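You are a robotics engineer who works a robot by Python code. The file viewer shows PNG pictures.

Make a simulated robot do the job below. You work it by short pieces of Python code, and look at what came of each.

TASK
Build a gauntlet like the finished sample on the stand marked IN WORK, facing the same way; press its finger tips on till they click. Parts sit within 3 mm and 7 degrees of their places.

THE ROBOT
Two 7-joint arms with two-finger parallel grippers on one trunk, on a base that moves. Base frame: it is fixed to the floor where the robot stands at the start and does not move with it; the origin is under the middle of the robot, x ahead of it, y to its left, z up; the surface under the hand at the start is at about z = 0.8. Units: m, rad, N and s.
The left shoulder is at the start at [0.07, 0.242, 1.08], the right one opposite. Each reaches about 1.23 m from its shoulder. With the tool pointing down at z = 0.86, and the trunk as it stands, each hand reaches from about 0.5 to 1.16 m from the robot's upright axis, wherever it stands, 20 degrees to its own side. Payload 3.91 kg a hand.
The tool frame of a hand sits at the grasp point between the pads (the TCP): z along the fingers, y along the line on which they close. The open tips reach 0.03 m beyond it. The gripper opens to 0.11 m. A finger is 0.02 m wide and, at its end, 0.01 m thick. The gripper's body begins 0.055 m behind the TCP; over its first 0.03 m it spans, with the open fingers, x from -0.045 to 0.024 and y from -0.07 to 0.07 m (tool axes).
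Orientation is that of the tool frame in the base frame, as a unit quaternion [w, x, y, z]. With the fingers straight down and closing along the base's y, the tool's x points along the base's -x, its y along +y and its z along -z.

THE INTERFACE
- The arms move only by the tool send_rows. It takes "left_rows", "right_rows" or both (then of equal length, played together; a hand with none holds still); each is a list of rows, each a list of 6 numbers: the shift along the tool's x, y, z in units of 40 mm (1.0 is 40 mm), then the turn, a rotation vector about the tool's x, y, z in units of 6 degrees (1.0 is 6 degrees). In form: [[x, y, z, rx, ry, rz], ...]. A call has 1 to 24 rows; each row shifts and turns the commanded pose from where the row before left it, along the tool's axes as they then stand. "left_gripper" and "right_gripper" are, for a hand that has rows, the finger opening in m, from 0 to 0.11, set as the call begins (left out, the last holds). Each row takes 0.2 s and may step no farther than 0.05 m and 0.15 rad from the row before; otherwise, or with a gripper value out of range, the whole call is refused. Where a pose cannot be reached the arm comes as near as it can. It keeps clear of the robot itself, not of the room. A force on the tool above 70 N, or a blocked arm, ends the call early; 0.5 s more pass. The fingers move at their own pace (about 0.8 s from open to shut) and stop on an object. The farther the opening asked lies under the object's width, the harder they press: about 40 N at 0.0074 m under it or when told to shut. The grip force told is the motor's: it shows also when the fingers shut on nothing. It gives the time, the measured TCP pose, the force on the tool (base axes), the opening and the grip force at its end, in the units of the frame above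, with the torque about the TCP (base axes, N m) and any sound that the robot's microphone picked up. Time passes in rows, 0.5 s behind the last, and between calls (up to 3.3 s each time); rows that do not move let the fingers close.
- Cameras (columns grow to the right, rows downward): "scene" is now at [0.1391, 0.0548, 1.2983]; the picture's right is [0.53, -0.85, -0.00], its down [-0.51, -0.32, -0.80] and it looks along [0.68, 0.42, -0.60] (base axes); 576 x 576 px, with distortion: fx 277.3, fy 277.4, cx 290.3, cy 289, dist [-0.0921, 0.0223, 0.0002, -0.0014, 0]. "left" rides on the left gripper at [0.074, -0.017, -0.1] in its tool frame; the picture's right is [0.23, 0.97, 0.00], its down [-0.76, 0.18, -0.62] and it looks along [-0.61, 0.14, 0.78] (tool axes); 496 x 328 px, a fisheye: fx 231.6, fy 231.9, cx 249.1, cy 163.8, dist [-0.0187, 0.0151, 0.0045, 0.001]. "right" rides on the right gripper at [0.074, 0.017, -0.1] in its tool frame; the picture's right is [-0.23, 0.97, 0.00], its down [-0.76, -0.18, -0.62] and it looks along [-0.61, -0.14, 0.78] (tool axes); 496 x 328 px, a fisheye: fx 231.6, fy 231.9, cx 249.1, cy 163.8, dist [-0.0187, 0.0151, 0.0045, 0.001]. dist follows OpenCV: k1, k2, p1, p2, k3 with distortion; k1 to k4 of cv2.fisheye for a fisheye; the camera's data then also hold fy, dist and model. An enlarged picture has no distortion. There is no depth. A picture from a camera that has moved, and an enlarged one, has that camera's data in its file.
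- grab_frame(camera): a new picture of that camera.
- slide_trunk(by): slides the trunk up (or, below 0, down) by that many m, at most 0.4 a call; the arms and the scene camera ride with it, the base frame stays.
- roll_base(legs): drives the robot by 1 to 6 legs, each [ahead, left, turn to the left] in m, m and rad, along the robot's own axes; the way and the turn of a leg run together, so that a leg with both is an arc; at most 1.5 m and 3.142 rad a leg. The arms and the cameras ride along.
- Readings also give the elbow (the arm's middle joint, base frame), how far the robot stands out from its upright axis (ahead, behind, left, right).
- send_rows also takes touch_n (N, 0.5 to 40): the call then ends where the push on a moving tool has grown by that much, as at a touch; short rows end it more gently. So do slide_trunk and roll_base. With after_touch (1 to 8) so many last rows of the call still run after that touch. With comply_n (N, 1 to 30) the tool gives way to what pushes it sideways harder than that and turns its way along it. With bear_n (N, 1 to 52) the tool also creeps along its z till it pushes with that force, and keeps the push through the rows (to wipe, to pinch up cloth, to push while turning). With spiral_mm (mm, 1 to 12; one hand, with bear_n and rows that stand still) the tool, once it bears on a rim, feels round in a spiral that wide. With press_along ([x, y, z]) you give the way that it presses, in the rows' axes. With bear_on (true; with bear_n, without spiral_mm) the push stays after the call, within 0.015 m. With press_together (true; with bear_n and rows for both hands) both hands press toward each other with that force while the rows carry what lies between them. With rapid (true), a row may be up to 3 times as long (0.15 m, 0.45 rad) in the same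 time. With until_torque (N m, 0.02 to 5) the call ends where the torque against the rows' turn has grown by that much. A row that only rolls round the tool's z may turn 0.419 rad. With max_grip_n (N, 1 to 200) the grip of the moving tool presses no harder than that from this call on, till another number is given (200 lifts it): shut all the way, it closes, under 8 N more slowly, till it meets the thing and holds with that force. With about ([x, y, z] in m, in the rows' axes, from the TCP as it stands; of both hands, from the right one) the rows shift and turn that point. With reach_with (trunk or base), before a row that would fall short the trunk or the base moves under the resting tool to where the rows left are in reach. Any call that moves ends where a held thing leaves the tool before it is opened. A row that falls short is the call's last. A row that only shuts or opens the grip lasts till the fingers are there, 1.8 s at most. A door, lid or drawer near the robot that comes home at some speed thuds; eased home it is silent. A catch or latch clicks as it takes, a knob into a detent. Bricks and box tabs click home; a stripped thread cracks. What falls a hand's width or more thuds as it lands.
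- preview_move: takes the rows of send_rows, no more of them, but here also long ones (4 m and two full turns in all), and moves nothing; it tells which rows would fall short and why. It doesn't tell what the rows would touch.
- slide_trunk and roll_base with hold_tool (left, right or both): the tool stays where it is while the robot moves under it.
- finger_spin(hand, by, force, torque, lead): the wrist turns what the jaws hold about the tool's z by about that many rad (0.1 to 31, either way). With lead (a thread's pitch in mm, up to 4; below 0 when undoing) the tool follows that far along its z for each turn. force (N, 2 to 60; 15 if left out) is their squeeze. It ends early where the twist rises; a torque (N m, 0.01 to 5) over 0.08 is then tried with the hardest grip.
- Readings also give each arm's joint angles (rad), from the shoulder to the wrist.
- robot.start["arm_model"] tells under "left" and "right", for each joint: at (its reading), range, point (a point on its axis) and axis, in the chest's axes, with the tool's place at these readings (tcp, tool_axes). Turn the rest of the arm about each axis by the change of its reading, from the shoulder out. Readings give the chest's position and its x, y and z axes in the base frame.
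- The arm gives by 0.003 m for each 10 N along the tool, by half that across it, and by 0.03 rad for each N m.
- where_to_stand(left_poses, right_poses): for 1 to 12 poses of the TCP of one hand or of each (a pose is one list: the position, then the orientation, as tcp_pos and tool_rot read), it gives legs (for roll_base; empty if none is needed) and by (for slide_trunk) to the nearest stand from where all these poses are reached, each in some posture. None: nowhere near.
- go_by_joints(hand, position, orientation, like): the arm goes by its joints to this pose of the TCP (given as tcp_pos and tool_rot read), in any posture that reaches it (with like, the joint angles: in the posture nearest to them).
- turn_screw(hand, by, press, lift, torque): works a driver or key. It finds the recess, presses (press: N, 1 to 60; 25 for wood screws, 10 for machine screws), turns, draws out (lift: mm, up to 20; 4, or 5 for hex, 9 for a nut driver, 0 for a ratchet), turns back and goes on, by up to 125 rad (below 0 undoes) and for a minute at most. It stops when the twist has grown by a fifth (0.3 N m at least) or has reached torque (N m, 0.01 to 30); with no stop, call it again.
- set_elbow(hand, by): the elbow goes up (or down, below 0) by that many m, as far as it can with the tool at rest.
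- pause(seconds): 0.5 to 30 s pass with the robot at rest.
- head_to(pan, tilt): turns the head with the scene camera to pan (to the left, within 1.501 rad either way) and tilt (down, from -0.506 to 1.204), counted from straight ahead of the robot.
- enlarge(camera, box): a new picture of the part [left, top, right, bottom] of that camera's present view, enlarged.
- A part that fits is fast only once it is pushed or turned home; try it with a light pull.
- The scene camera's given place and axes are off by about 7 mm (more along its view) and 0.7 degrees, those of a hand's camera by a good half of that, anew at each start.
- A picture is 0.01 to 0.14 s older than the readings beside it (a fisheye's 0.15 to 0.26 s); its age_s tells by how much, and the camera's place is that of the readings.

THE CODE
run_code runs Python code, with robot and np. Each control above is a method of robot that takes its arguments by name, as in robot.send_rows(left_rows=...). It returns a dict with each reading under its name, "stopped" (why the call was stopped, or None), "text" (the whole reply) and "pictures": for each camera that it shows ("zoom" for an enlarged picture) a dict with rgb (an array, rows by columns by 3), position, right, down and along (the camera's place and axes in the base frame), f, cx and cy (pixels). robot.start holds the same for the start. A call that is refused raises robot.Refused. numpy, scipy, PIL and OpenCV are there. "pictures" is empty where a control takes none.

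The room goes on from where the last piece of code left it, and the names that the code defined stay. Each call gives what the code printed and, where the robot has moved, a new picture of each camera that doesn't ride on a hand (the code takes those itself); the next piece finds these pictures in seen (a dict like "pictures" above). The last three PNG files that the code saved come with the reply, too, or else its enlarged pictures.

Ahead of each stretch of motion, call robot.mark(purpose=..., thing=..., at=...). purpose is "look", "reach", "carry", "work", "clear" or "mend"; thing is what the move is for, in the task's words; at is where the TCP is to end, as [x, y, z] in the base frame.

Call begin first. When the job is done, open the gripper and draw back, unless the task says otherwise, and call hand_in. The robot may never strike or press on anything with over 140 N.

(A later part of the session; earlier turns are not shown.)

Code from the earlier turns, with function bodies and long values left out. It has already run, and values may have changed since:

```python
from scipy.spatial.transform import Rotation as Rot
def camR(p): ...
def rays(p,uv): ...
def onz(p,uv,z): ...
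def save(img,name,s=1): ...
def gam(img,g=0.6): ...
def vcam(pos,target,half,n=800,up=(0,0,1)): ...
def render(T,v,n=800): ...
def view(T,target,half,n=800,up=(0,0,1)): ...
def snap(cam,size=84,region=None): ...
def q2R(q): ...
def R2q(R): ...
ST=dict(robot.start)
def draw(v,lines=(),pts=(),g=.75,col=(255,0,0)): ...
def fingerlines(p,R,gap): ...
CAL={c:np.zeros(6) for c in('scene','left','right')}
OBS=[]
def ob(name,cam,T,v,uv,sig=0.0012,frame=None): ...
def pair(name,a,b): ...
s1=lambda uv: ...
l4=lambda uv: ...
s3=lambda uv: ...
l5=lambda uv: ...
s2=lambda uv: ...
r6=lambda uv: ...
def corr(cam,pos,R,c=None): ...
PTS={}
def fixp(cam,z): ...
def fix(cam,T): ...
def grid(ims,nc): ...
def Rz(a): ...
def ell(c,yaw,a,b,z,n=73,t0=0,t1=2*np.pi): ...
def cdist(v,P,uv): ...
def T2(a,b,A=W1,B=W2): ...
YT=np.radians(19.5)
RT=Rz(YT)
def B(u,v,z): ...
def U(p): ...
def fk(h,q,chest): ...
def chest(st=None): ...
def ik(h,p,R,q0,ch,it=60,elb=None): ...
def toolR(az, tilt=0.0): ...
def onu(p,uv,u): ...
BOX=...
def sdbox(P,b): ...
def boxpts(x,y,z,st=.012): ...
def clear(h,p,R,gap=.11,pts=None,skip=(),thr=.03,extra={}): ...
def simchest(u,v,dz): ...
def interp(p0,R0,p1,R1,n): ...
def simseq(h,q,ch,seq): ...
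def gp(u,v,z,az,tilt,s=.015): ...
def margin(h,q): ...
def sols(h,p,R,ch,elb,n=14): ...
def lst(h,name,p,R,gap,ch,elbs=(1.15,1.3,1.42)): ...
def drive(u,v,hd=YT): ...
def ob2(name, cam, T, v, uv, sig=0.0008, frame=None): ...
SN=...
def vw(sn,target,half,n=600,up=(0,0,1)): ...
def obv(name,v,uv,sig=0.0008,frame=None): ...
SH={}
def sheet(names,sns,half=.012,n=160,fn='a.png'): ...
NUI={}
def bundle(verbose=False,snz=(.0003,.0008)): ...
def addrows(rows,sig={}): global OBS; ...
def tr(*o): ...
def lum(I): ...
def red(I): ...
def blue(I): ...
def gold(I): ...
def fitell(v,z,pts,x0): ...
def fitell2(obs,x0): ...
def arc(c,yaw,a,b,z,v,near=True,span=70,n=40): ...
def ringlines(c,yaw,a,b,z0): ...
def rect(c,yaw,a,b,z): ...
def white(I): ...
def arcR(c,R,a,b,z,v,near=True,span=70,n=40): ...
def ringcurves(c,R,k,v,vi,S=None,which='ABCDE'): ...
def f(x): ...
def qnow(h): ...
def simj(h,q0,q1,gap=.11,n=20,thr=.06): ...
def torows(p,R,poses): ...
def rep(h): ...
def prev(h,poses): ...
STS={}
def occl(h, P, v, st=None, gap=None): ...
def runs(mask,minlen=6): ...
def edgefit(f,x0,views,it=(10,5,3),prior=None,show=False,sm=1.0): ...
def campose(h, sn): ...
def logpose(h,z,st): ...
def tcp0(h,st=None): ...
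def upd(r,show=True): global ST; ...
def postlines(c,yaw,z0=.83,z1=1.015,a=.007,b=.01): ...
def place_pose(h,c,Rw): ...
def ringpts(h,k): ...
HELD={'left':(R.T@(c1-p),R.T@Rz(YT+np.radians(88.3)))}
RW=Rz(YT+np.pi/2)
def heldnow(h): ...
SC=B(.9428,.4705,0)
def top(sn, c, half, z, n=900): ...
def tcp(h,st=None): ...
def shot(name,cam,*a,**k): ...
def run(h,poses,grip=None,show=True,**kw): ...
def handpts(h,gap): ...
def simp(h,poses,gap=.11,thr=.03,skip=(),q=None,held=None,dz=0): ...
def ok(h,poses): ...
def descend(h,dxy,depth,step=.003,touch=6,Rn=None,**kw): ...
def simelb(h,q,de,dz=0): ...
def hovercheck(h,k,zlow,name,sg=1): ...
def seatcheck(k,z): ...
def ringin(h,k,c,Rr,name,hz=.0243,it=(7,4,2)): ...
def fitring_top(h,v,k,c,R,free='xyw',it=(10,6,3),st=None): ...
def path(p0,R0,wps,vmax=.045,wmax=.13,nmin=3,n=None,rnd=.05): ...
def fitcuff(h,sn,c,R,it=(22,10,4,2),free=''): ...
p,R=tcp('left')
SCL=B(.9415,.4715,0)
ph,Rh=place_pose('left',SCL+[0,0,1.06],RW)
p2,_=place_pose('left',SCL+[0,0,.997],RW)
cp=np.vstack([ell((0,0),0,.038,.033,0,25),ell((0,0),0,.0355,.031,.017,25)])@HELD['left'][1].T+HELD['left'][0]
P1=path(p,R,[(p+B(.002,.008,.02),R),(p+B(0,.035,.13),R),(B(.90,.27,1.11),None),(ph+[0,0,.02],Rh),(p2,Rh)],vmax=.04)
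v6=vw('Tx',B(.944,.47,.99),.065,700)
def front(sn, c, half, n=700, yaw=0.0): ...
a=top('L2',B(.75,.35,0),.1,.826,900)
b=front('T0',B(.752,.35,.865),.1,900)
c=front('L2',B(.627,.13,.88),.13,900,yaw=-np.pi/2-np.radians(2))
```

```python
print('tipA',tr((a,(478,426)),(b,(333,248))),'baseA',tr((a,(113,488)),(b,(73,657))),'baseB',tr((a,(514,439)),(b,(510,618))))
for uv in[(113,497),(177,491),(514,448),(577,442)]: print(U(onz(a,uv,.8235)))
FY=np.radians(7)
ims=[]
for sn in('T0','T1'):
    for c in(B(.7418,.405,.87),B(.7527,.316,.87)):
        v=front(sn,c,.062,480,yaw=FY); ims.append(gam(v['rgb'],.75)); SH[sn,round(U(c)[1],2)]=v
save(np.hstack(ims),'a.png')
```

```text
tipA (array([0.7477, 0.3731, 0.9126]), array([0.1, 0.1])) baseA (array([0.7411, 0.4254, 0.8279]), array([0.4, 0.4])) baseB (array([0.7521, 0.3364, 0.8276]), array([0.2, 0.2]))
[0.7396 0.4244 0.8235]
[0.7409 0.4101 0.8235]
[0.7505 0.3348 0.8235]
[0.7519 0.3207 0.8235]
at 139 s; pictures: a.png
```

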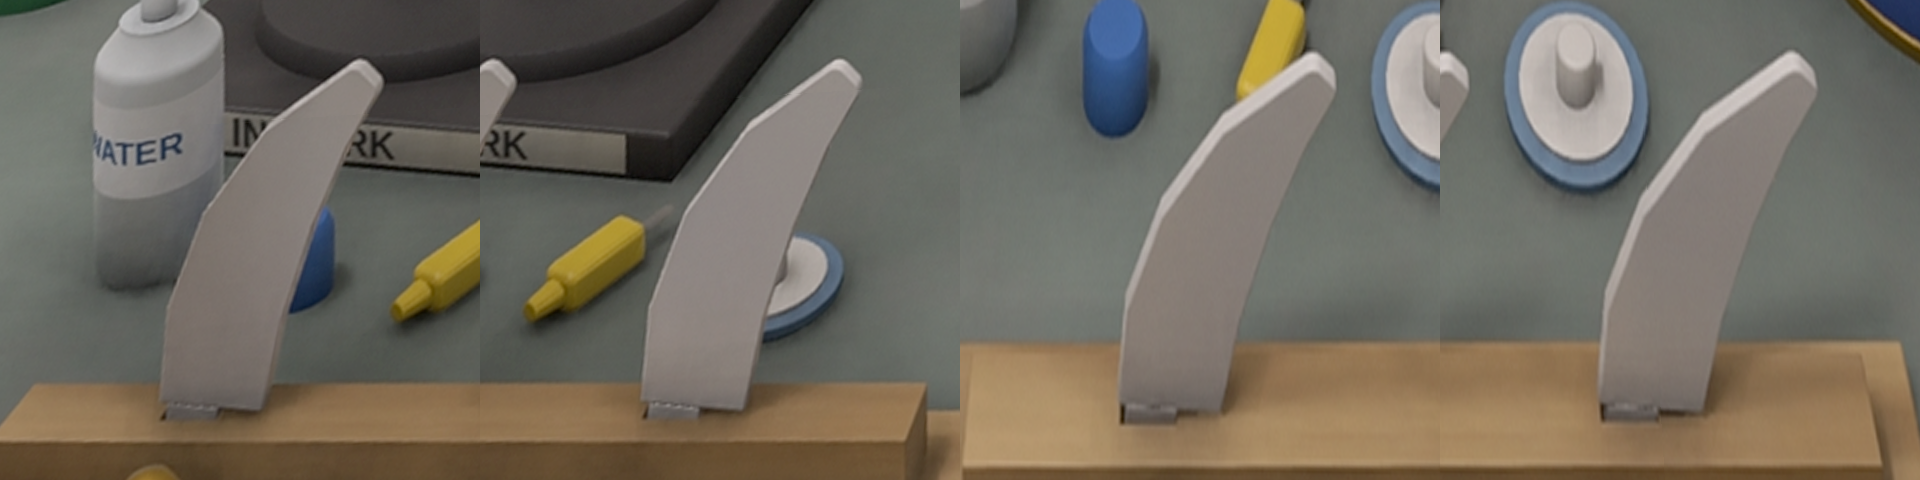

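```python
BOX['stack']=(.89,.995,.412,.53,.8,.88); BOX['stack2']=(.90,.985,.424,.518,.88,.945); BOX['stack3']=(.906,.978,.43,.512,.945,.997)
BOX['fin1']=(.738,.752,.368,.427,.8,.916); BOX['fin2']=(.749,.763,.279,.338,.8,.916)
FINO=np.array([(-7.5,0,0),(-5.7,0,27),(4,0,51),(19,0,71.5),(43,0,89),(48.5,0,83),(39.5,0,69.5),(32,0,51),(24,0,25.5),(18.3,0,0),(6.5,0,0),(6.5,0,-20),(-6.5,0,-20),(-6.5,0,0),(-7.5,0,0)])/1000.
FA=(B(.7423,.4178,.8263),RT@Rz(np.radians(-83))); FB=(B(.7531,.3288,.8263),RT@Rz(np.radians(-83)))
FT=-18
def fingrasp(F): 
    az=np.degrees(np.arctan2(F[1][1,0],F[1][0,0])-YT); return F[0]+F[1]@[.019,0,.055],toolR(az,FT)
p,R=tcp('left'); pg,Rg=fingrasp(FB); pL=pg-Rg[:,2]*.075
PP=path(p,R,[(p-R[:,2]*.04+[0,0,.05],R),(B(.82,.36,1.08),None),(pL+[0,0,.04],Rg),(pL,Rg)],vmax=.04); q=simp('left',PP,gap=.088,thr=.04); print(ok('left',PP))
q=simp('left',path(pL,Rg,[(pg,Rg)]),gap=.026,q=q,thr=.04)
SR=(B(.9425,.4005,.8395),RT@Rz(-np.pi/2)); SL=(B(.9425,.541,.8395),RT@Rz(np.pi/2))
ps,Rs=fingrasp(SR); q=simp('left',path(pg,Rg,[(pg+[0,0,.09],Rg),(ps+B(0,-.02,.09),Rs),(ps,Rs)]),gap=.005,q=q,thr=.04)
pa,Ra=fingrasp(FA); q=simp('left',path(ps,Rs,[(ps-Rs[:,2]*.1,Rs),(pa-Ra[:,2]*.1,Ra),(pa,Ra)]),gap=.026,q=q,thr=.04)
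pl_,Rl_=fingrasp(SL); q=simp('left',path(pa,Ra,[(pa+[0,0,.12],Ra),(B(.80,.55,1.04),toolR(0,FT)),(pl_+B(0,.03,.1),Rl_),(pl_,Rl_)]),gap=.005,q=q,thr=.04)
```

```text
22 rows; q [ 1.69  0.19 -2.2   1.76 -1.54  1.26  0.07] margin 0.36 q6min 1.17 elb [0.71 0.63 1.42] {'fing-post': (31, 0), 'fing-stack3': (1, 0), 'fing-fin2': (35, 21)}
True
3 rows; q [ 1.61  0.2  -2.26  1.72 -1.62  1.2   0.07] margin 0.31 q6min 1.2 elb [0.71 0.63 1.38] {'fing-fin2': (3, 2), 'fing-tray': (4, 2), 'body-fin2': (13, 2)}
10 rows; q [ 1.58  0.23 -2.23  1.35 -1.55  1.21 -0.44] margin 0.32 q6min 1.21 elb [0.71 0.65 1.37] {'fing-fin1': (39, 0), 'fing-fin2': (-7, 0), 'fing-tray': (18, 0), 'body-fin2': (26, 0), 'fing-stack': (12, 9), 'fing-stack2': (26, 9), 'body-wall': (27, 7), 'body-stack3': (23, 9), 'wrist-wall': (37, 7), 'body-stack2': (23, 9)}
10 rows; q [ 1.64  0.34 -2.32  1.83 -1.69  1.16  0.06] margin 0.25 q6min 1.16 elb [0.69 0.71 1.4 ] {'fing-stack': (17, 0), 'fing-stack2': (28, 0), 'body-wall': (27, 0), 'body-stack2': (37, 0), 'body-stack3': (27, 0), 'wrist-wall': (37, 0), 'fing-fin1': (3, 9), 'fing-fin2': (36, 6), 'fing-tray': (4, 9), 'body-fin1': (13, 9), 'body-fin2': (24, 9), 'cam-fin2': (25, 9)}
26 rows; q [ 1.65  0.61 -2.34  1.45 -1.    0.68  2.03] margin 0.22 q6min 0.68 elb [0.63 0.85 1.39] {'fing-fin1': (-7, 0), 'fing-tray': (28, 0), 'body-fin1': (36, 0), 'body-wall': (27, 24), 'wrist-wall': (37, 24), 'fing-stack': (11, 25), 'fing-stack2': (26, 25), 'body-stack3': (22, 25), 'body-stack2': (23, 25)}
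at 139 s; pictures: scene
```

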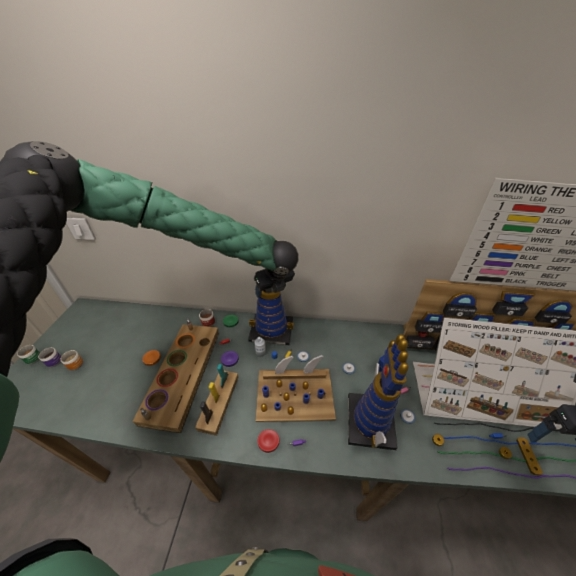

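```python
def finlines(F): return [F[0]+(FINO+[0,s*.0021,0])@F[1].T for s in(1,-1)]
robot.mark(purpose='clear',thing='gold wrist cuff',at=list(p-R[:,2]*.04+[0,0,.05]))
run('left',[(p,R)],grip=.088,show=False)
robot.mark(purpose='reach',thing='right fin',at=list(pg))
run('left',PP)
shot('Tx','scene',[B(.944,.47,.99),B(.944,.47,.86),B(.75,.33,.87)],half=.085); v6=vw('Tx',B(.944,.47,.92),.13,700)
shot('L19','left',region=[170,40,340,230]); v=vw('L19',FB[0]+FB[1]@[.02,0,.04],.05,600,B(1,0,0)); v2=vw('Tx',FB[0]+FB[1]@[.02,0,.05],.08,600)
save(gam(v6['rgb'],.7),'b.png'); save(np.hstack([draw(v,finlines(FB)),draw(v2,finlines(FB))]),'a.png')
```

```text
t 144.9 stopped: None | []
left U [0.7603 0.2867 0.9531] F [-0.1  0.3 -0.2] T [-0.03  0.02 -0.01] gap 0.0886 0.1 q [ 1.68  0.2  -2.19  1.77 -1.55  1.28  0.09] elb [0.71 0.64 1.42]
   err mm [ 2.  -0.3  0.4] mrad [ 0.7 -0.6  4.3] dev [[0.4, 1.1, 0.4], [1.7, -1.4, 0.0], [-2.0, 0.3, -0.4]]
at 145 s; pictures: scene, b.png, a.png
```

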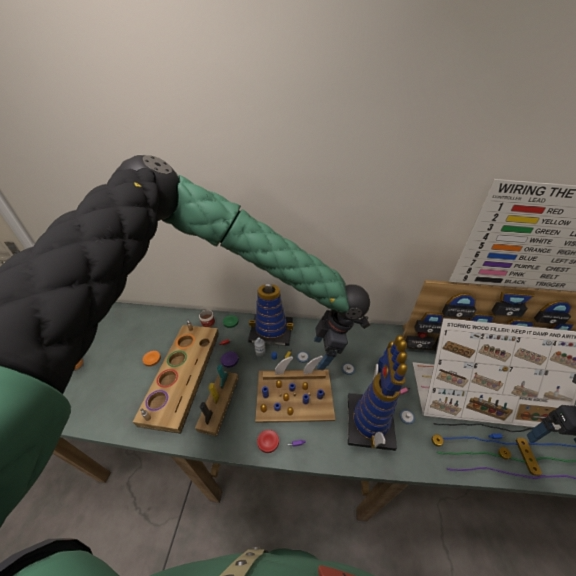

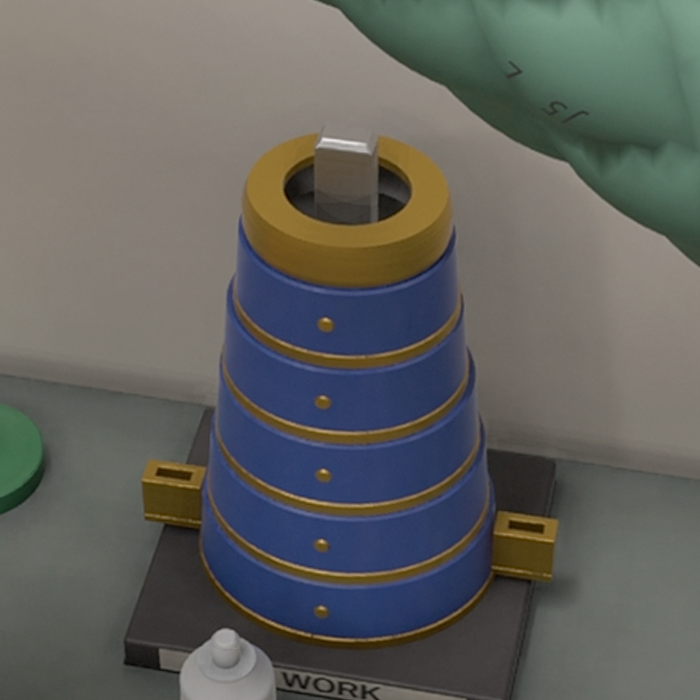

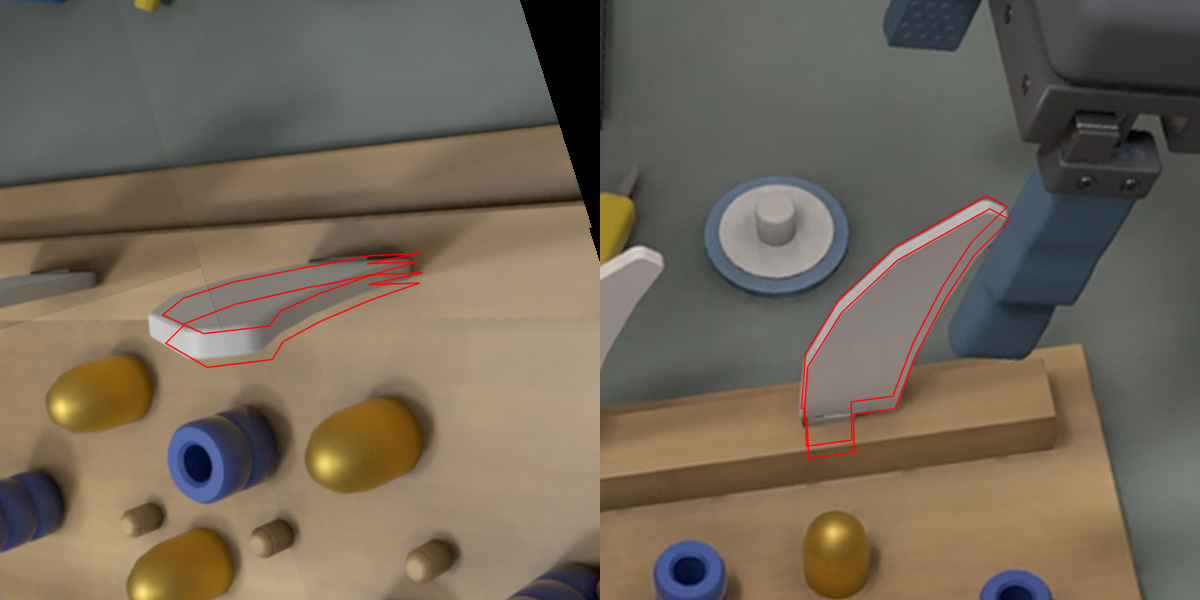

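```python
PTS['postTop']=B(.9425,.4707,1.0235); PTS['pegT']=B(.8535,.0158,.879)
SN['T9']=SN['Tx']
sheet(['seg2a','mp1','mp2','seg3a','seg3b','pegP','pegR','pegM','pegI','pegT'],['L19','L15','T0','R1'],n=160,fn='a.png')
ims=[]
for sn in['T0','T1','T9','R1','R8','L6','L14','L17','L18','R4']:
    v=vw(sn,PTS['postTop'],.016,190,B(.5,0,1)); SH['postTop',sn]=v; ims.append(draw(v,[rect(PTS['postTop'],YT,.0037,.0077,1.0235)]))
save(np.hstack(ims),'b.png')
```

```text
at 145 s; pictures: a.png, b.png
```

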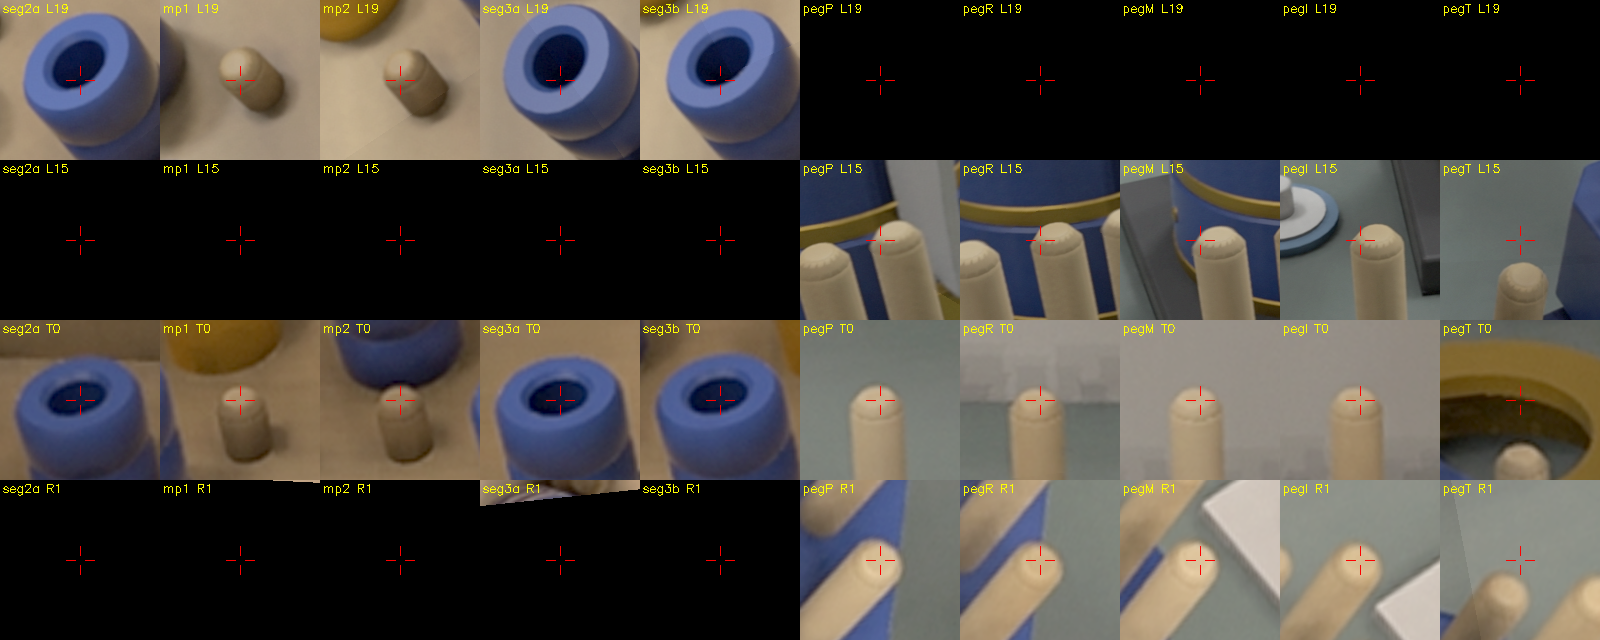

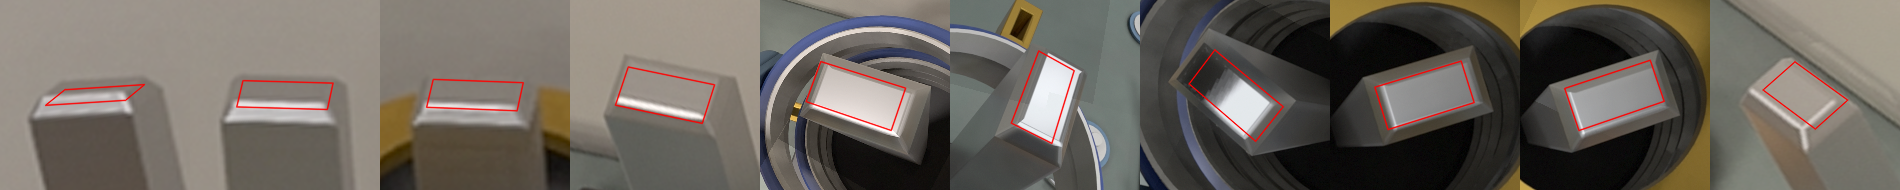

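```python
p,R=tcp('left'); g=ST['left_finger_gap']
shot('T10','scene',[p],half=.09); v2=vw('T10',p,.075,700)
shot('L19','left',region=[120,40,380,230]); vv=[vw('L19',p+R@[0,s*g/2,.015],.03,500,R[:,0]) for s in(1,-1)]
save(draw(v2,fingerlines(p,R,g),[p+R@PTS['scr%d'%i] for i in range(4)]),'a.png'); save(np.hstack([draw(v,fingerlines(p,R,g),g=.5) for v in vv]),'b.png')
rows={'L19':dict(seg2a=(77,63),mp1=(77,62),mp2=(80,62),seg3a=(77,60),seg3b=(81,60)),'L15':dict(pegP=(97,72),pegR=(99,73),pegM=(100,77),pegI=(98,74),pegT=(83,115)),'T0':dict(pegT=(83,131)),'R1':dict(pegT=(64,111))}
addrows(rows,{'L19':.001,'L15':.0015})
OBS[:]=[o for o in OBS if o[0]!='postTop']
for sn,uv,sg in [('T0',(94,91),.0007),('T1',(96,93),.0007),('T9',(96,92),.0007),('R1',(94,87),.0008),('R8',(97,100),.003),('L6',(94,105),.003),('L14',(88,93),.003),('L17',(102,96),.003),('L18',(100,97),.003),('R4',(90,100),.001)]: obv('postTop',SH['postTop',sn],uv,sg)
CAL0={k:v.copy() for k,v in CAL.items()}
bundle(snz=(.0006,.001)); print(U(PTS['postTop']),U(PTS['pegT']))
for k,v in NUI.items(): print(k[0],np.round(U(k[1:]),2),np.round(v*1000,1))
```

```text
scene [-2.15 -0.65  1.05  0.15 -0.2  -7.93] +- [1.  1.  0.7 1.3 1.2 1. ]
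left [ 0.14 -2.54  2.   -0.65 -1.25  5.94] +- [0.3 0.3 0.5 1.3 1.  1. ]
right [-2.38 -1.67  0.34 -7.97 -9.7  -7.53] +- [0.3 0.3 0.5 1.5 1.5 1.2]
rms 0.5717859143480069 nuis [0.9 1.2 0.5 0.9 0.8 0.6]
[0.9424 0.4709 1.0243] [0.8524 0.0153 0.8694]
left [0.56 0.97 1.44] [-0.2 -0.4 -0.4  0.9 -0.8  0.2]
left [0.64 0.46 1.19] [ 0.1  0.3 -0.3  0.2  0.4  0.2]
right [0.76 0.36 1.43] [-0.3  0.   0.  -0.5 -0.3 -0. ]
right [ 0.63 -0.19  1.18] [ 0.2  0.  -0.  -0.   0.1  0.2]
scene [0.11 0.05 1.28] [-0.4 -0.5  0.5  0.5 -0.6 -0.2]
scene [0.26 0.34 1.54] [ 0.2 -0.1 -0.2 -0.1  0.2 -0.2]
scene [0.15 0.01 1.3 ] [ 0.1  0.5 -0.2 -0.4  0.3  0.3]
left [0.72 0.49 1.25] [-0.1  0.5  0.4 -0.9 -0.2  0.2]
left [0.79 0.19 1.03] [ 0.9 -0.7 -0.4  0.4  0.7 -0.1]
left [0.94 0.49 1.15] [-0.4 -0.4 -0.   0.1 -0.1 -0. ]
left [0.94 0.49 1.14] [-0.2 -0.2 -0.   0.1 -0.1 -0. ]
left [0.96 0.51 1.08] [-0.1 -0.9 -0.2  0.1 -0.  -0. ]
left [0.96 0.45 1.12] [-0.2  0.1  0.  -0.  -0.1  0. ]
left [0.96 0.03 1.01] [ 0.4 -1.2  0.2  0.1  0.  -0.6]
right [0.93 0.45 1.09] [-0.7  0.1 -0.  -0.  -0.1 -0. ]
right [0.85 0.14 1.34] [ 0.2 -0.  -0.1  0.1  0.3  0.2]
scene [0.26 0.33 1.6 ] [ 0.1  0.   0.  -0.1  0.2 -0. ]
at 145 s; pictures: a.png, b.png
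```

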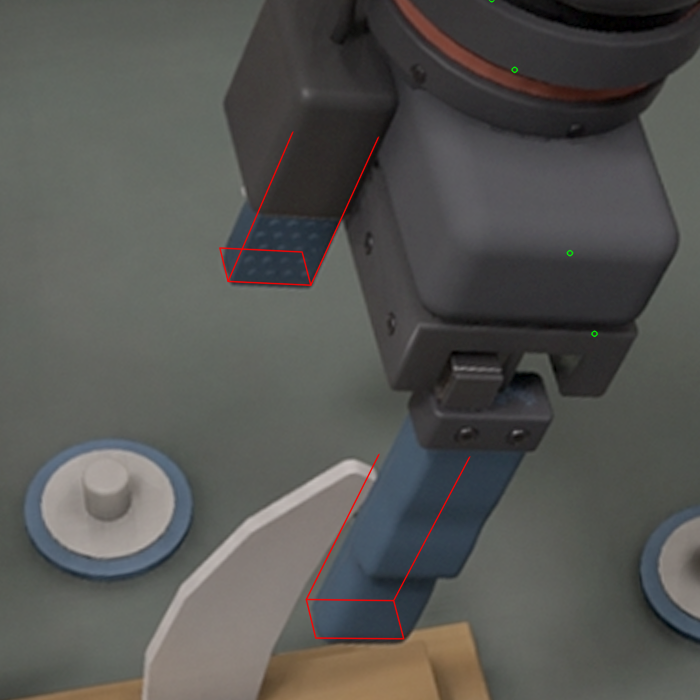

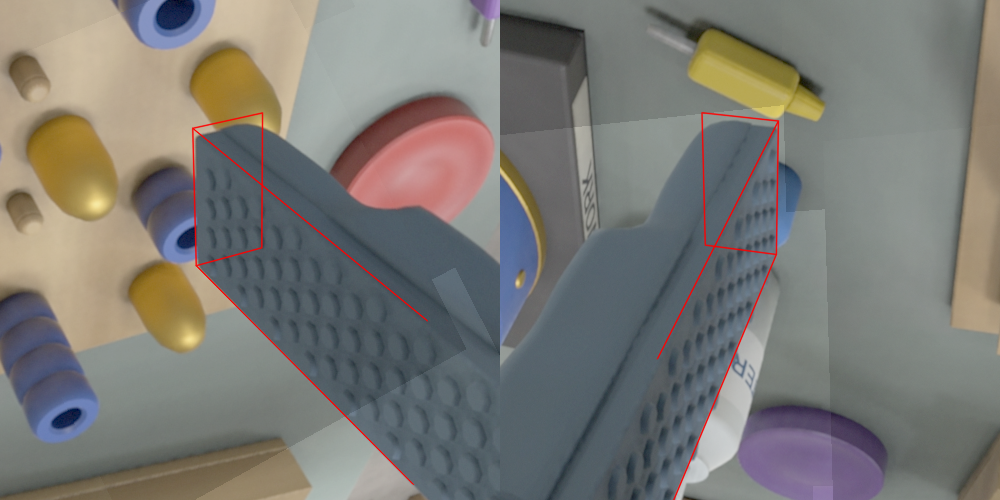

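```python
FB=(FB[0]+B(.0006,.0003,0),FB[1]); FA=(FA[0]+B(.0006,.0003,0),FA[1])
pg,Rg=fingrasp(FB); PP=path(*tcp('left'),[(pg,Rg)],vmax=.02)
r=run('left',PP,grip=.026,touch_n=6)
def toolview(sn,h,pt,half,n=600):
    p,R=tcp(h,STS[sn]); return vw(sn,p+R@np.array(pt,float),half,n,R[:,0])
shot('L20','left',region=[200,50,310,210]); p,R=tcp('left'); v=toolview('L20','left',[0,0,.015],.045,700)
shot('Tx','scene',[p],half=.06); v2=vw('Tx',p,.07,700)
save(np.hstack([draw(v,finlines(FB)+fingerlines(p,R,ST['left_finger_gap'])),draw(v2,finlines(FB))]),'a.png'); print(R.T@(FB[0]-p))
```

```text
t 148.2 stopped: None | []
left U [0.756  0.3107 0.8814] F [-0.3 -0.1  0.2] T [ 0.01 -0.01  0.01] gap 0.0254 0.0 q [ 1.61  0.2  -2.25  1.74 -1.62  1.21  0.09] elb [0.71 0.65 1.38]
   err mm [-0.1  0.5  0.1] mrad [-0.2  0.7 -0.4] dev [[1.3, 0.9, 0.6], [-1.5, -0.0, -0.4], [0.1, -0.5, -0.1]]
[-0.0006 -0.      0.0581]
at 148 s; pictures: scene, a.png
```

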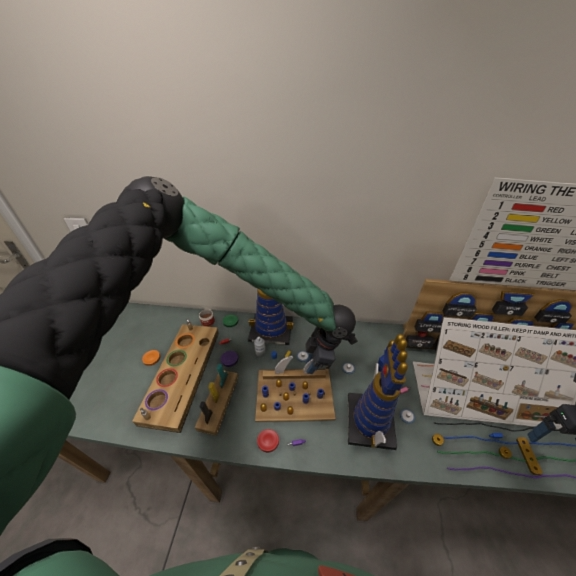

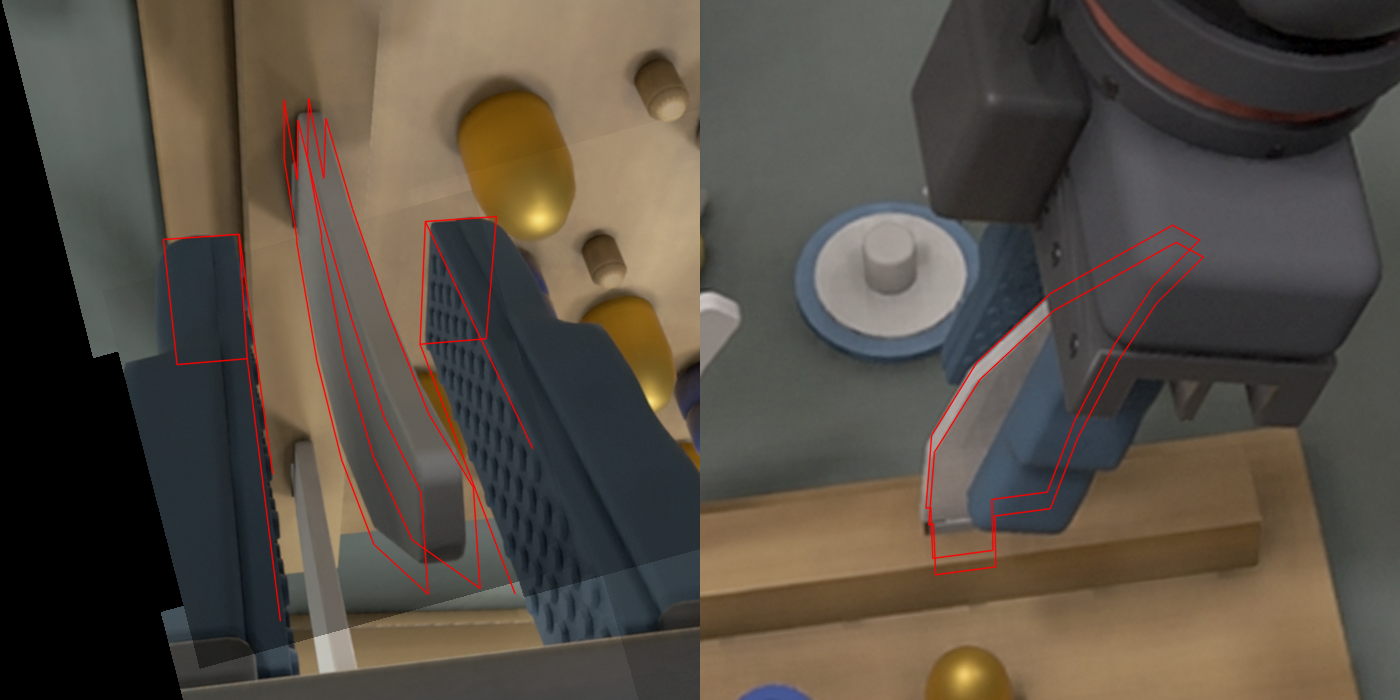

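```python
p,R=tcp('left'); run('left',[(p,R)],grip=0.0,max_grip_n=35)
p,R=tcp('left'); FBa=(FB[0]+B(0,.0005,0),FB[1]); HELD['left']=(R.T@(FBa[0]-p),R.T@FBa[1])
ph,Rh=place_pose('left',SR[0]+[0,0,.030],SR[1])
robot.mark(purpose='carry',thing='right fin',at=list(ph-[0,0,.03]))
P1=[(p+[0,0,z],R) for z in(.004,.011,.021,.034)]; P1+=path(*P1[-1],[(p+[0,0,.08],R),(ph+B(-.01,-.015,.05),Rh),(ph,Rh)],vmax=.035,rnd=.04)[1:]
simp('left',P1,gap=.005,thr=.03)
if ok('left',P1):
    run('left',P1)
    shot('L21','left',region=[200,40,310,200]); p,R=tcp('left'); F=heldnow('left'); v=vw('L21',F[0]+[0,0,-.02],.025,700,R[:,0])
    shot('Tx','scene',[F[0]],half=.04); v2=vw('Tx',F[0]+[0,0,-.005],.04,700)
    slot=lambda S:[rect(S[0],YT,.0025,.0073,S[0][2]-.001)]
    save(np.hstack([draw(v,finlines(F)+slot(SR)),draw(v2,finlines(F)+slot(SR))]),'a.png')
```

```text
t 149.5 stopped: None | []
left U [0.7553 0.3109 0.8815] F [0.2 0.6 0.6] T [ 0.05  0.   -0.02] gap 0.0035 40.5 q [ 1.61  0.2  -2.25  1.74 -1.62  1.2   0.09] elb [0.71 0.64 1.38]
   err mm [-0.6  0.2  0.1] mrad [-1.1 -0.4 -0.2] dev [[-0.6, -0.5, 0.9], [-0.7, 0.9, -0.7], [0.6, -0.2, -0.1]]
13 rows; q [ 1.62  0.25 -2.22  1.38 -1.53  1.23 -0.44] margin 0.31 q6min 1.2 elb [0.71 0.66 1.39] {'fing-fin2': (-7, 0), 'fing-tray': (8, 0), 'body-fin2': (16, 0), 'fing-stack2': (24, 12), 'body-stack3': (22, 12), 'fing-stack': (22, 12), 'body-wall': (28, 12)}
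t 152.5 stopped: None | []
left U [0.9413 0.3804 0.9239] F [ 0.9 -0.4  0.5] T [ 0.01 -0.01  0.02] gap 0.0035 39.9 q [ 1.63  0.25 -2.21  1.41 -1.55  1.24 -0.42] elb [0.7  0.67 1.39]
   err mm [-0.6 -1.3 -0.9] mrad [ 0.9  0.6 -1.1] dev [[-0.4, -0.1, -0.7], [-0.2, -1.2, -0.2], [0.6, 1.3, 0.9]]
at 153 s; pictures: scene, a.png
```

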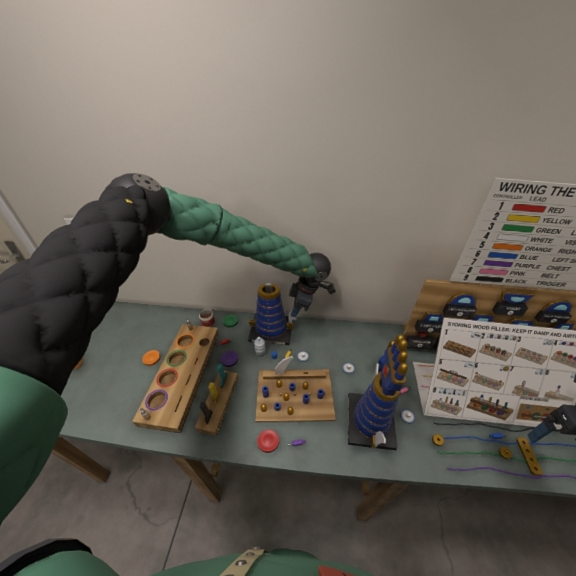

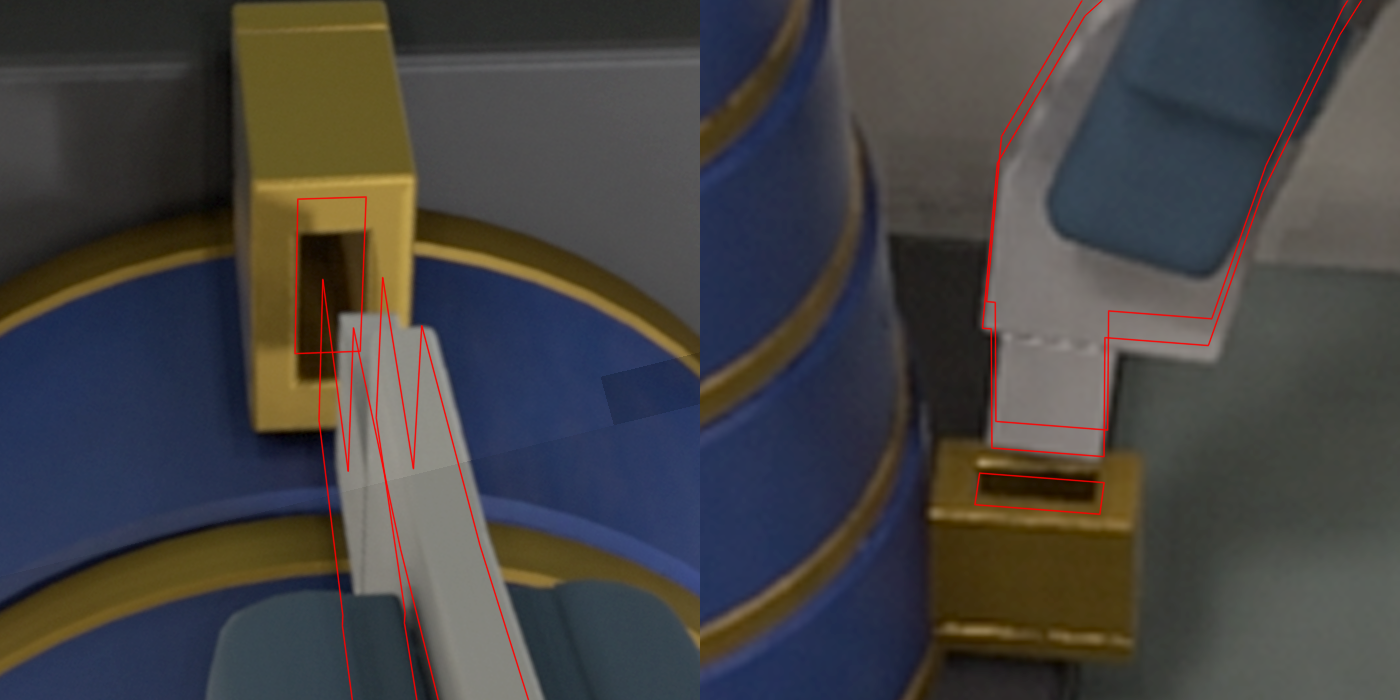

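```python
def insert(h,pivot,dxy,rot,depths,touch=5,**kw):
    p,R=tcp(h); dR=Rot.from_rotvec(B(*np.radians(rot))).as_matrix(); a=pivot+dR@(p-pivot)+B(dxy[0],dxy[1],0); Rn=dR@R
    return run(h,[(a-[0,0,z],Rn) for z in depths],touch_n=touch,**kw)
F=heldnow('left'); z0=F[0][2]
r=insert('left',F[0]-[0,0,.021],(.0013,.0011),(-2.5,0,0),[.0005,.002,.005,.008,.011,.014,.018,.022,.026,.029,.032])
F=heldnow('left'); print(U(F[0]),z0-F[0][2])
shot('Tx','scene',[F[0]],half=.04); v2=vw('Tx',F[0]+[0,0,.005],.04,600); save(gam(v2['rgb'],.7),'a.png')
```

```text
t 155.5 stopped: stopped in row 11 (left hand): the force on the tool changed by as much as was asked; the commanded pose now lies on the row's line, as far along as the tool got | ["stopped in row 11 (left hand): the force on the tool changed by as much as was asked; the commanded pose now lies on the row's line, as far along as the tool got"]
left U [0.9433 0.3838 0.8965] F [-0.3  0.6  2.1] T [0.03 0.03 0.02] gap 0.0035 39.8 q [ 1.58  0.27 -2.2   1.39 -1.57  1.19 -0.44] elb [0.7  0.68 1.37]
   err mm [ 0.7 -1.1  3.9] mrad [-4.9 -2.1  0.6] dev [[0.3, 0.6, 0.4], [-0.3, -0.6, -0.4]]
[0.944  0.3999 0.8404] 0.02823433660457708
at 156 s; pictures: scene, a.png
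```

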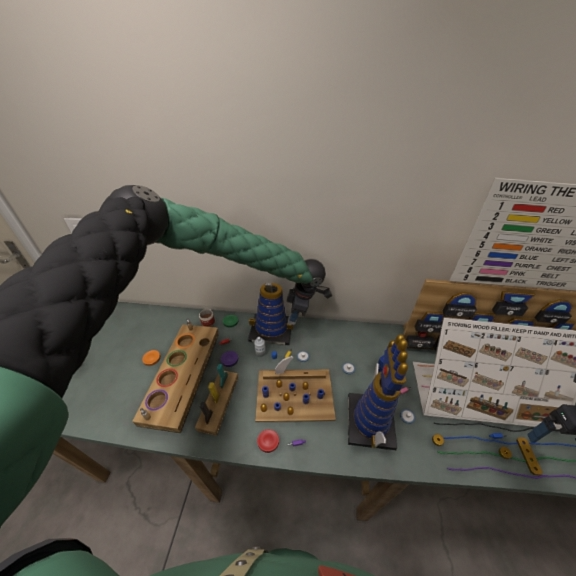

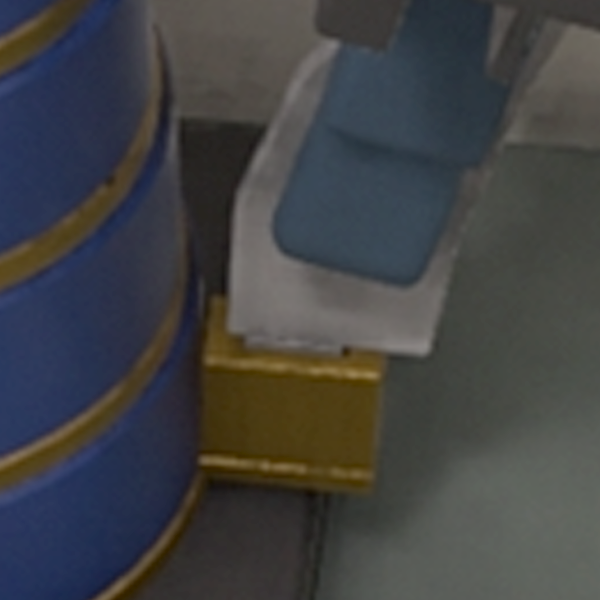

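```python
p,R=tcp('left'); del BOX['fin2']; BOX['finR']=(.938,.947,.35,.41,.8,.93)
pg,Rg=fingrasp(FA)
PP=path(p,R,[(p-R[:,2]*.105,R),(pg-Rg[:,2]*.115,Rg),(pg,Rg)],vmax=.035,rnd=.035); simp('left',PP,gap=.026,thr=.02)
if ok('left',PP):
    robot.mark(purpose='clear',thing='right fin',at=list(p-R[:,2]*.1))
    run('left',[(p,R)],grip=.026,show=False)
    robot.mark(purpose='reach',thing='left fin',at=list(pg))
    run('left',PP)
    shot('L22','left',region=[200,50,310,210]); p,R=tcp('left'); v=toolview('L22','left',[0,0,.015],.045,600)
    shot('Tx','scene',[p,B(.9425,.39,.87)],half=.06); v2=vw('Tx',B(.9425,.39,.87),.06,600)
    save(np.hstack([draw(v,finlines(FA)+fingerlines(p,R,ST['left_finger_gap'])),draw(v2,finlines(SR))]),'a.png'); print(R.T@(FA[0]-p))
```

```text
14 rows; q [ 1.62  0.35 -2.3   1.82 -1.7   1.18  0.05] margin 0.27 q6min 1.18 elb [0.69 0.72 1.39] {'fing-stack': (14, 0), 'fing-finR': (8, 0), 'body-stack3': (20, 0), 'fing-fin1': (3, 10), 'fing-tray': (4, 13), 'body-fin1': (13, 13)}
t 159.3 stopped: None | []
left U [0.7455 0.3985 0.8812] F [ 0.1 -0.1  0.1] T [0.02 0.02 0.02] gap 0.0257 0.0 q [ 1.58  0.38 -2.23  1.84 -1.74  1.25  0.06] elb [0.69 0.74 1.37]
   err mm [ 0.3 -0.7 -0.1] mrad [1.7 0.7 1.6] dev [[-0.2, -0.4, 0.4], [0.5, -0.3, -0.5], [-0.3, 0.7, 0.1]]
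[-0.0017  0.0001  0.0583]
at 159 s; pictures: scene, a.png
```

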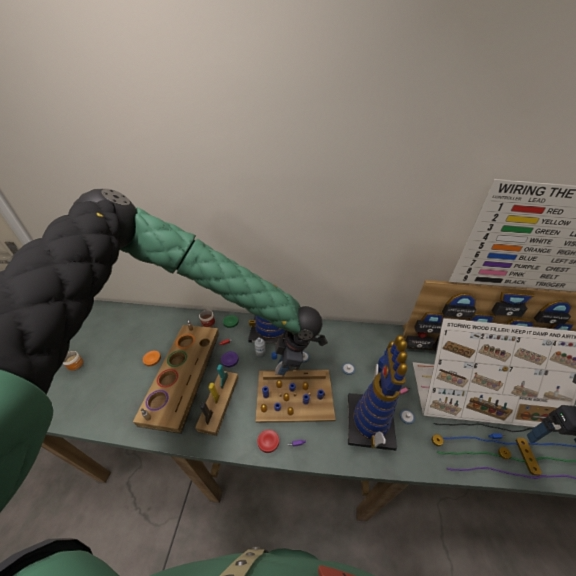

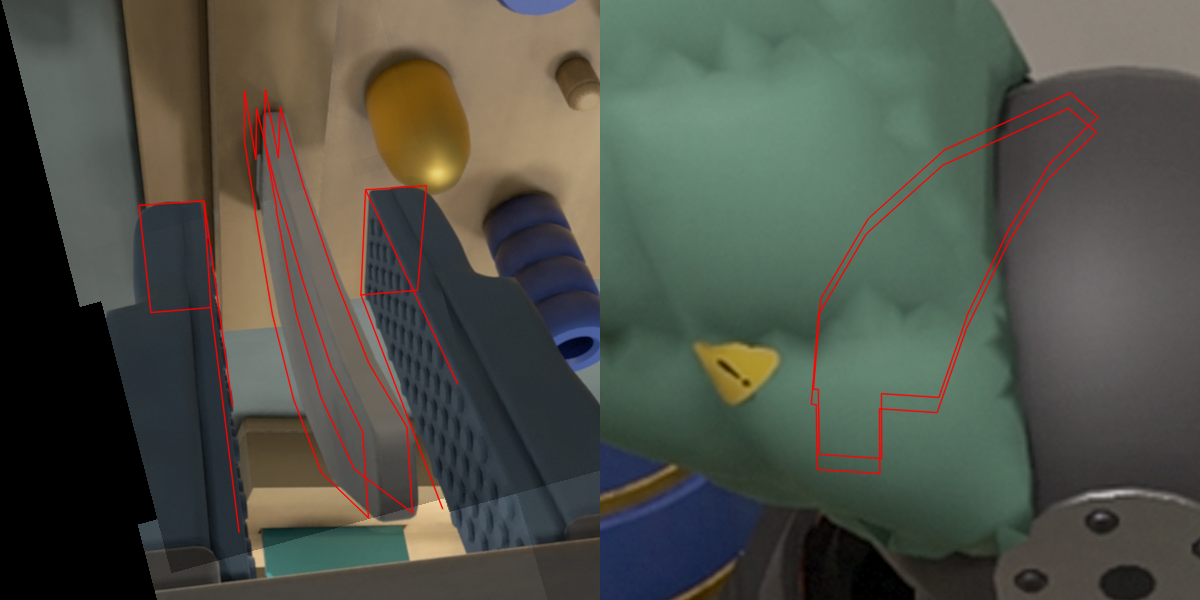

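```python
p,R=tcp('left'); run('left',[(p,R)],grip=0.0)
p,R=tcp('left'); HELD['left']=(R.T@(FA[0]+B(0,.0003,-.001)-p),R.T@FA[1]@Rot.from_rotvec([0,np.radians(2.5),0]).as_matrix())
SL=(B(.9428,.5412,.8395),SL[1]); ph,Rh=place_pose('left',SL[0]+[0,0,.029],SL[1])
robot.mark(purpose='carry',thing='left fin',at=list(ph-[0,0,.03]))
Rm=toolR(5,FT)
PA=[(p+[0,0,z],R) for z in(.004,.011,.021,.034)]+path(p+[0,0,.034],R,[(p+[0,0,.10],R@np.eye(3)),(B(.77,.48,1.02),toolR(-45,FT))],vmax=.035)[1:]
PB=path(*PA[-1],[(B(.81,.555,1.025),Rm),(ph+B(-.01,.02,.075),Rh),(ph,Rh)],rnd=.04)
del BOX['fin1']; held=(FINO@HELD['left'][1].T+HELD['left'][0])
q=simp('left',PA,gap=.005,thr=.03,held=held,skip=('tray','table')); q=simp('left',PB,gap=.005,thr=.03,held=held,q=q)
if ok('left',PA) and len(PB)<=24:
    run('left',PA); PB=path(*tcp('left'),[(B(.81,.555,1.025),Rm),(ph+B(-.01,.02,.075),Rh),(ph,Rh)],rnd=.04)
    if ok('left',PB):
        run('left',PB)
        shot('L23','left',region=[200,40,310,200]); p,R=tcp('left'); F=heldnow('left'); v=vw('L23',F[0]+[0,0,-.02],.025,700,R[:,0])
        shot('Tx','scene',[F[0]],half=.04); v2=vw('Tx',F[0]+[0,0,-.005],.04,700)
        save(np.hstack([draw(v,finlines(F)+slot(SL)),draw(v2,finlines(F)+slot(SL))]),'a.png')
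```

```text
t 160.4 stopped: None | []
left U [0.7454 0.3988 0.8807] F [0.1 0.3 0.4] T [ 0.02 -0.02  0.  ] gap 0.0037 39.8 q [ 1.58  0.38 -2.23  1.83 -1.74  1.25  0.06] elb [0.69 0.74 1.37]
   err mm [-0.1  0.3 -0.5] mrad [1.6 1.8 1.4] dev [[0.0, 0.5, -0.5], [-0.3, 0.0, -0.6], [0.1, -0.3, 0.5]]
12 rows; q [ 1.74  0.6  -2.15  1.88 -1.44  1.34  0.4 ] margin 0.33 q6min 1.24 elb [0.64 0.84 1.45] {}
22 rows; q [ 1.62  0.67 -2.21  1.48 -1.18  0.79  2.16] margin 0.36 q6min 0.79 elb [0.62 0.87 1.39] {'held-stack': (4, 21), 'held-stack2': (18, 21), 'fing-stack2': (23, 21), 'body-wall': (27, 21), 'body-stack3': (18, 21), 'fing-stack': (21, 21), 'held-stand': (27, 21)}
t 163.5 stopped: None | []
left U [0.7686 0.4812 1.0203] F [ 0.3  0.1 -0.6] T [-0.02  0.04  0.01] gap 0.0036 40.2 q [ 1.75  0.61 -2.15  1.91 -1.45  1.35  0.43] elb [0.63 0.85 1.44]
   err mm [-1.4  1.2  0.3] mrad [ 1.7 -0.2  0. ] dev [[-1.2, 1.8, 0.8], [-0.1, -0.6, -0.5], [1.4, -1.2, -0.3]]
t 168.4 stopped: None | []
left U [0.9429 0.5583 0.9242] F [ 0.2 -0.5 -0.5] T [-0.01  0.01  0.01] gap 0.0036 39.9 q [ 1.6   0.7  -2.14  1.51 -1.25  0.82  2.2 ] elb [0.61 0.89 1.37]
   err mm [ 0.2 -0.2 -0.5] mrad [-2.5 -2.9 -4.2] dev [[-0.8, -0.3, -0.2], [1.0, 0.1, -0.3], [-0.2, 0.2, 0.5]]
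at 168 s; pictures: scene, a.png
```

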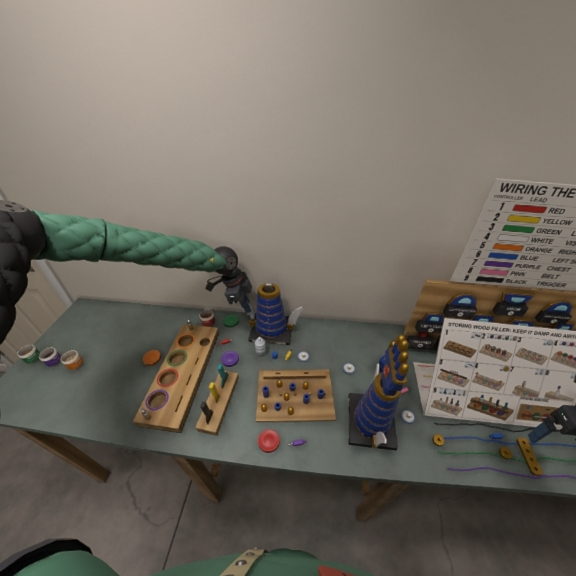

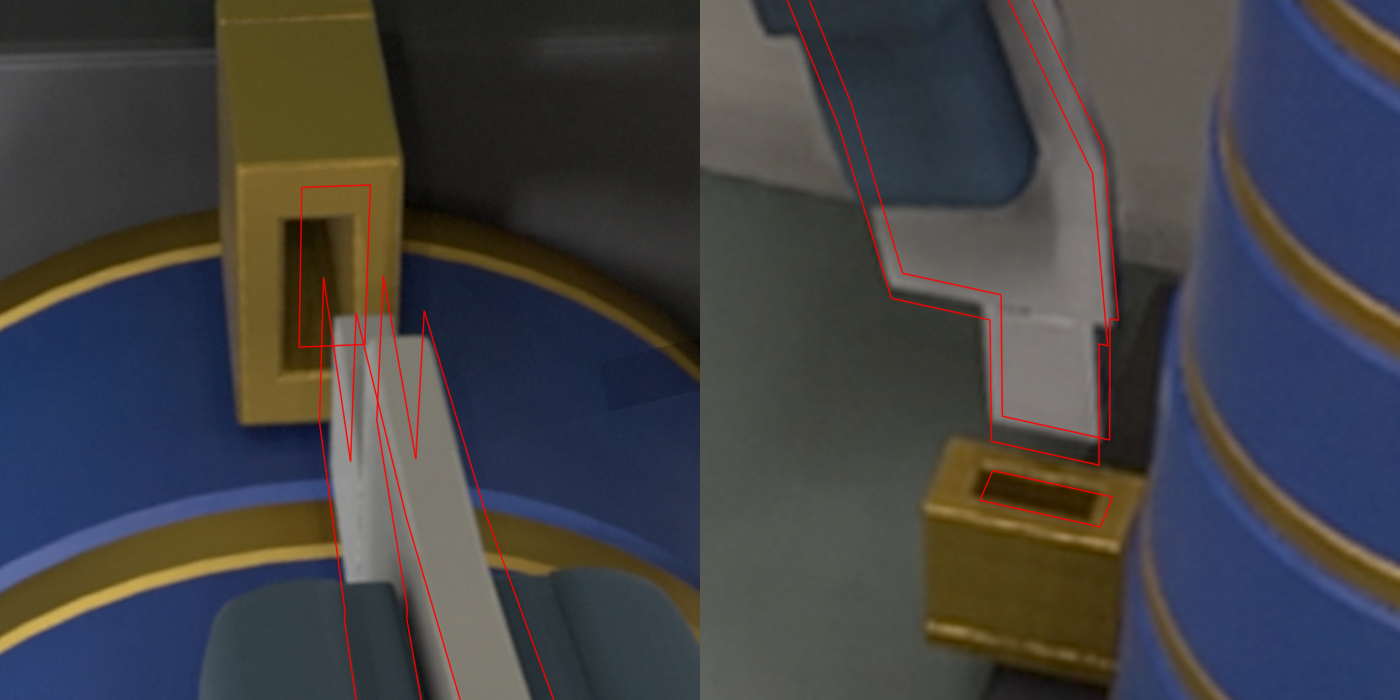

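```python
F=heldnow('left'); z0=F[0][2]
r=insert('left',F[0]-[0,0,.021],(-.0022,.0007),(1.5,0,0),[.0005,.002,.005,.008,.011,.014,.018,.022,.026,.029,.032])
F=heldnow('left'); print(U(F[0]),z0-F[0][2])
shot('Tx','scene',[F[0],B(.9425,.39,.87)],half=.06); v2=vw('Tx',B(.9425,.47,.87),.13,900); save(gam(v2['rgb'],.7)[200:750],'a.png')
```

```text
t 171.2 stopped: stopped in row 11 (left hand): the force on the tool changed by as much as was asked; the commanded pose now lies on the row's line, as far along as the tool got | ["stopped in row 11 (left hand): the force on the tool changed by as much as was asked; the commanded pose now lies on the row's line, as far along as the tool got"]
left U [0.9416 0.5576 0.8965] F [-0.1  0.4  2.6] T [ 0.03 -0.    0.01] gap 0.0036 39.7 q [ 1.58  0.66 -2.18  1.48 -1.27  0.79  2.22] elb [0.62 0.88 1.37]
   err mm [0.9 0.6 3.9] mrad [-1.   2.8  6.3] dev [[-0.1, 0.4, 0.3], [0.1, -0.4, -0.3]]
[0.9417 0.5416 0.84  ] 0.028066912408993505
at 171 s; pictures: scene, a.png
```

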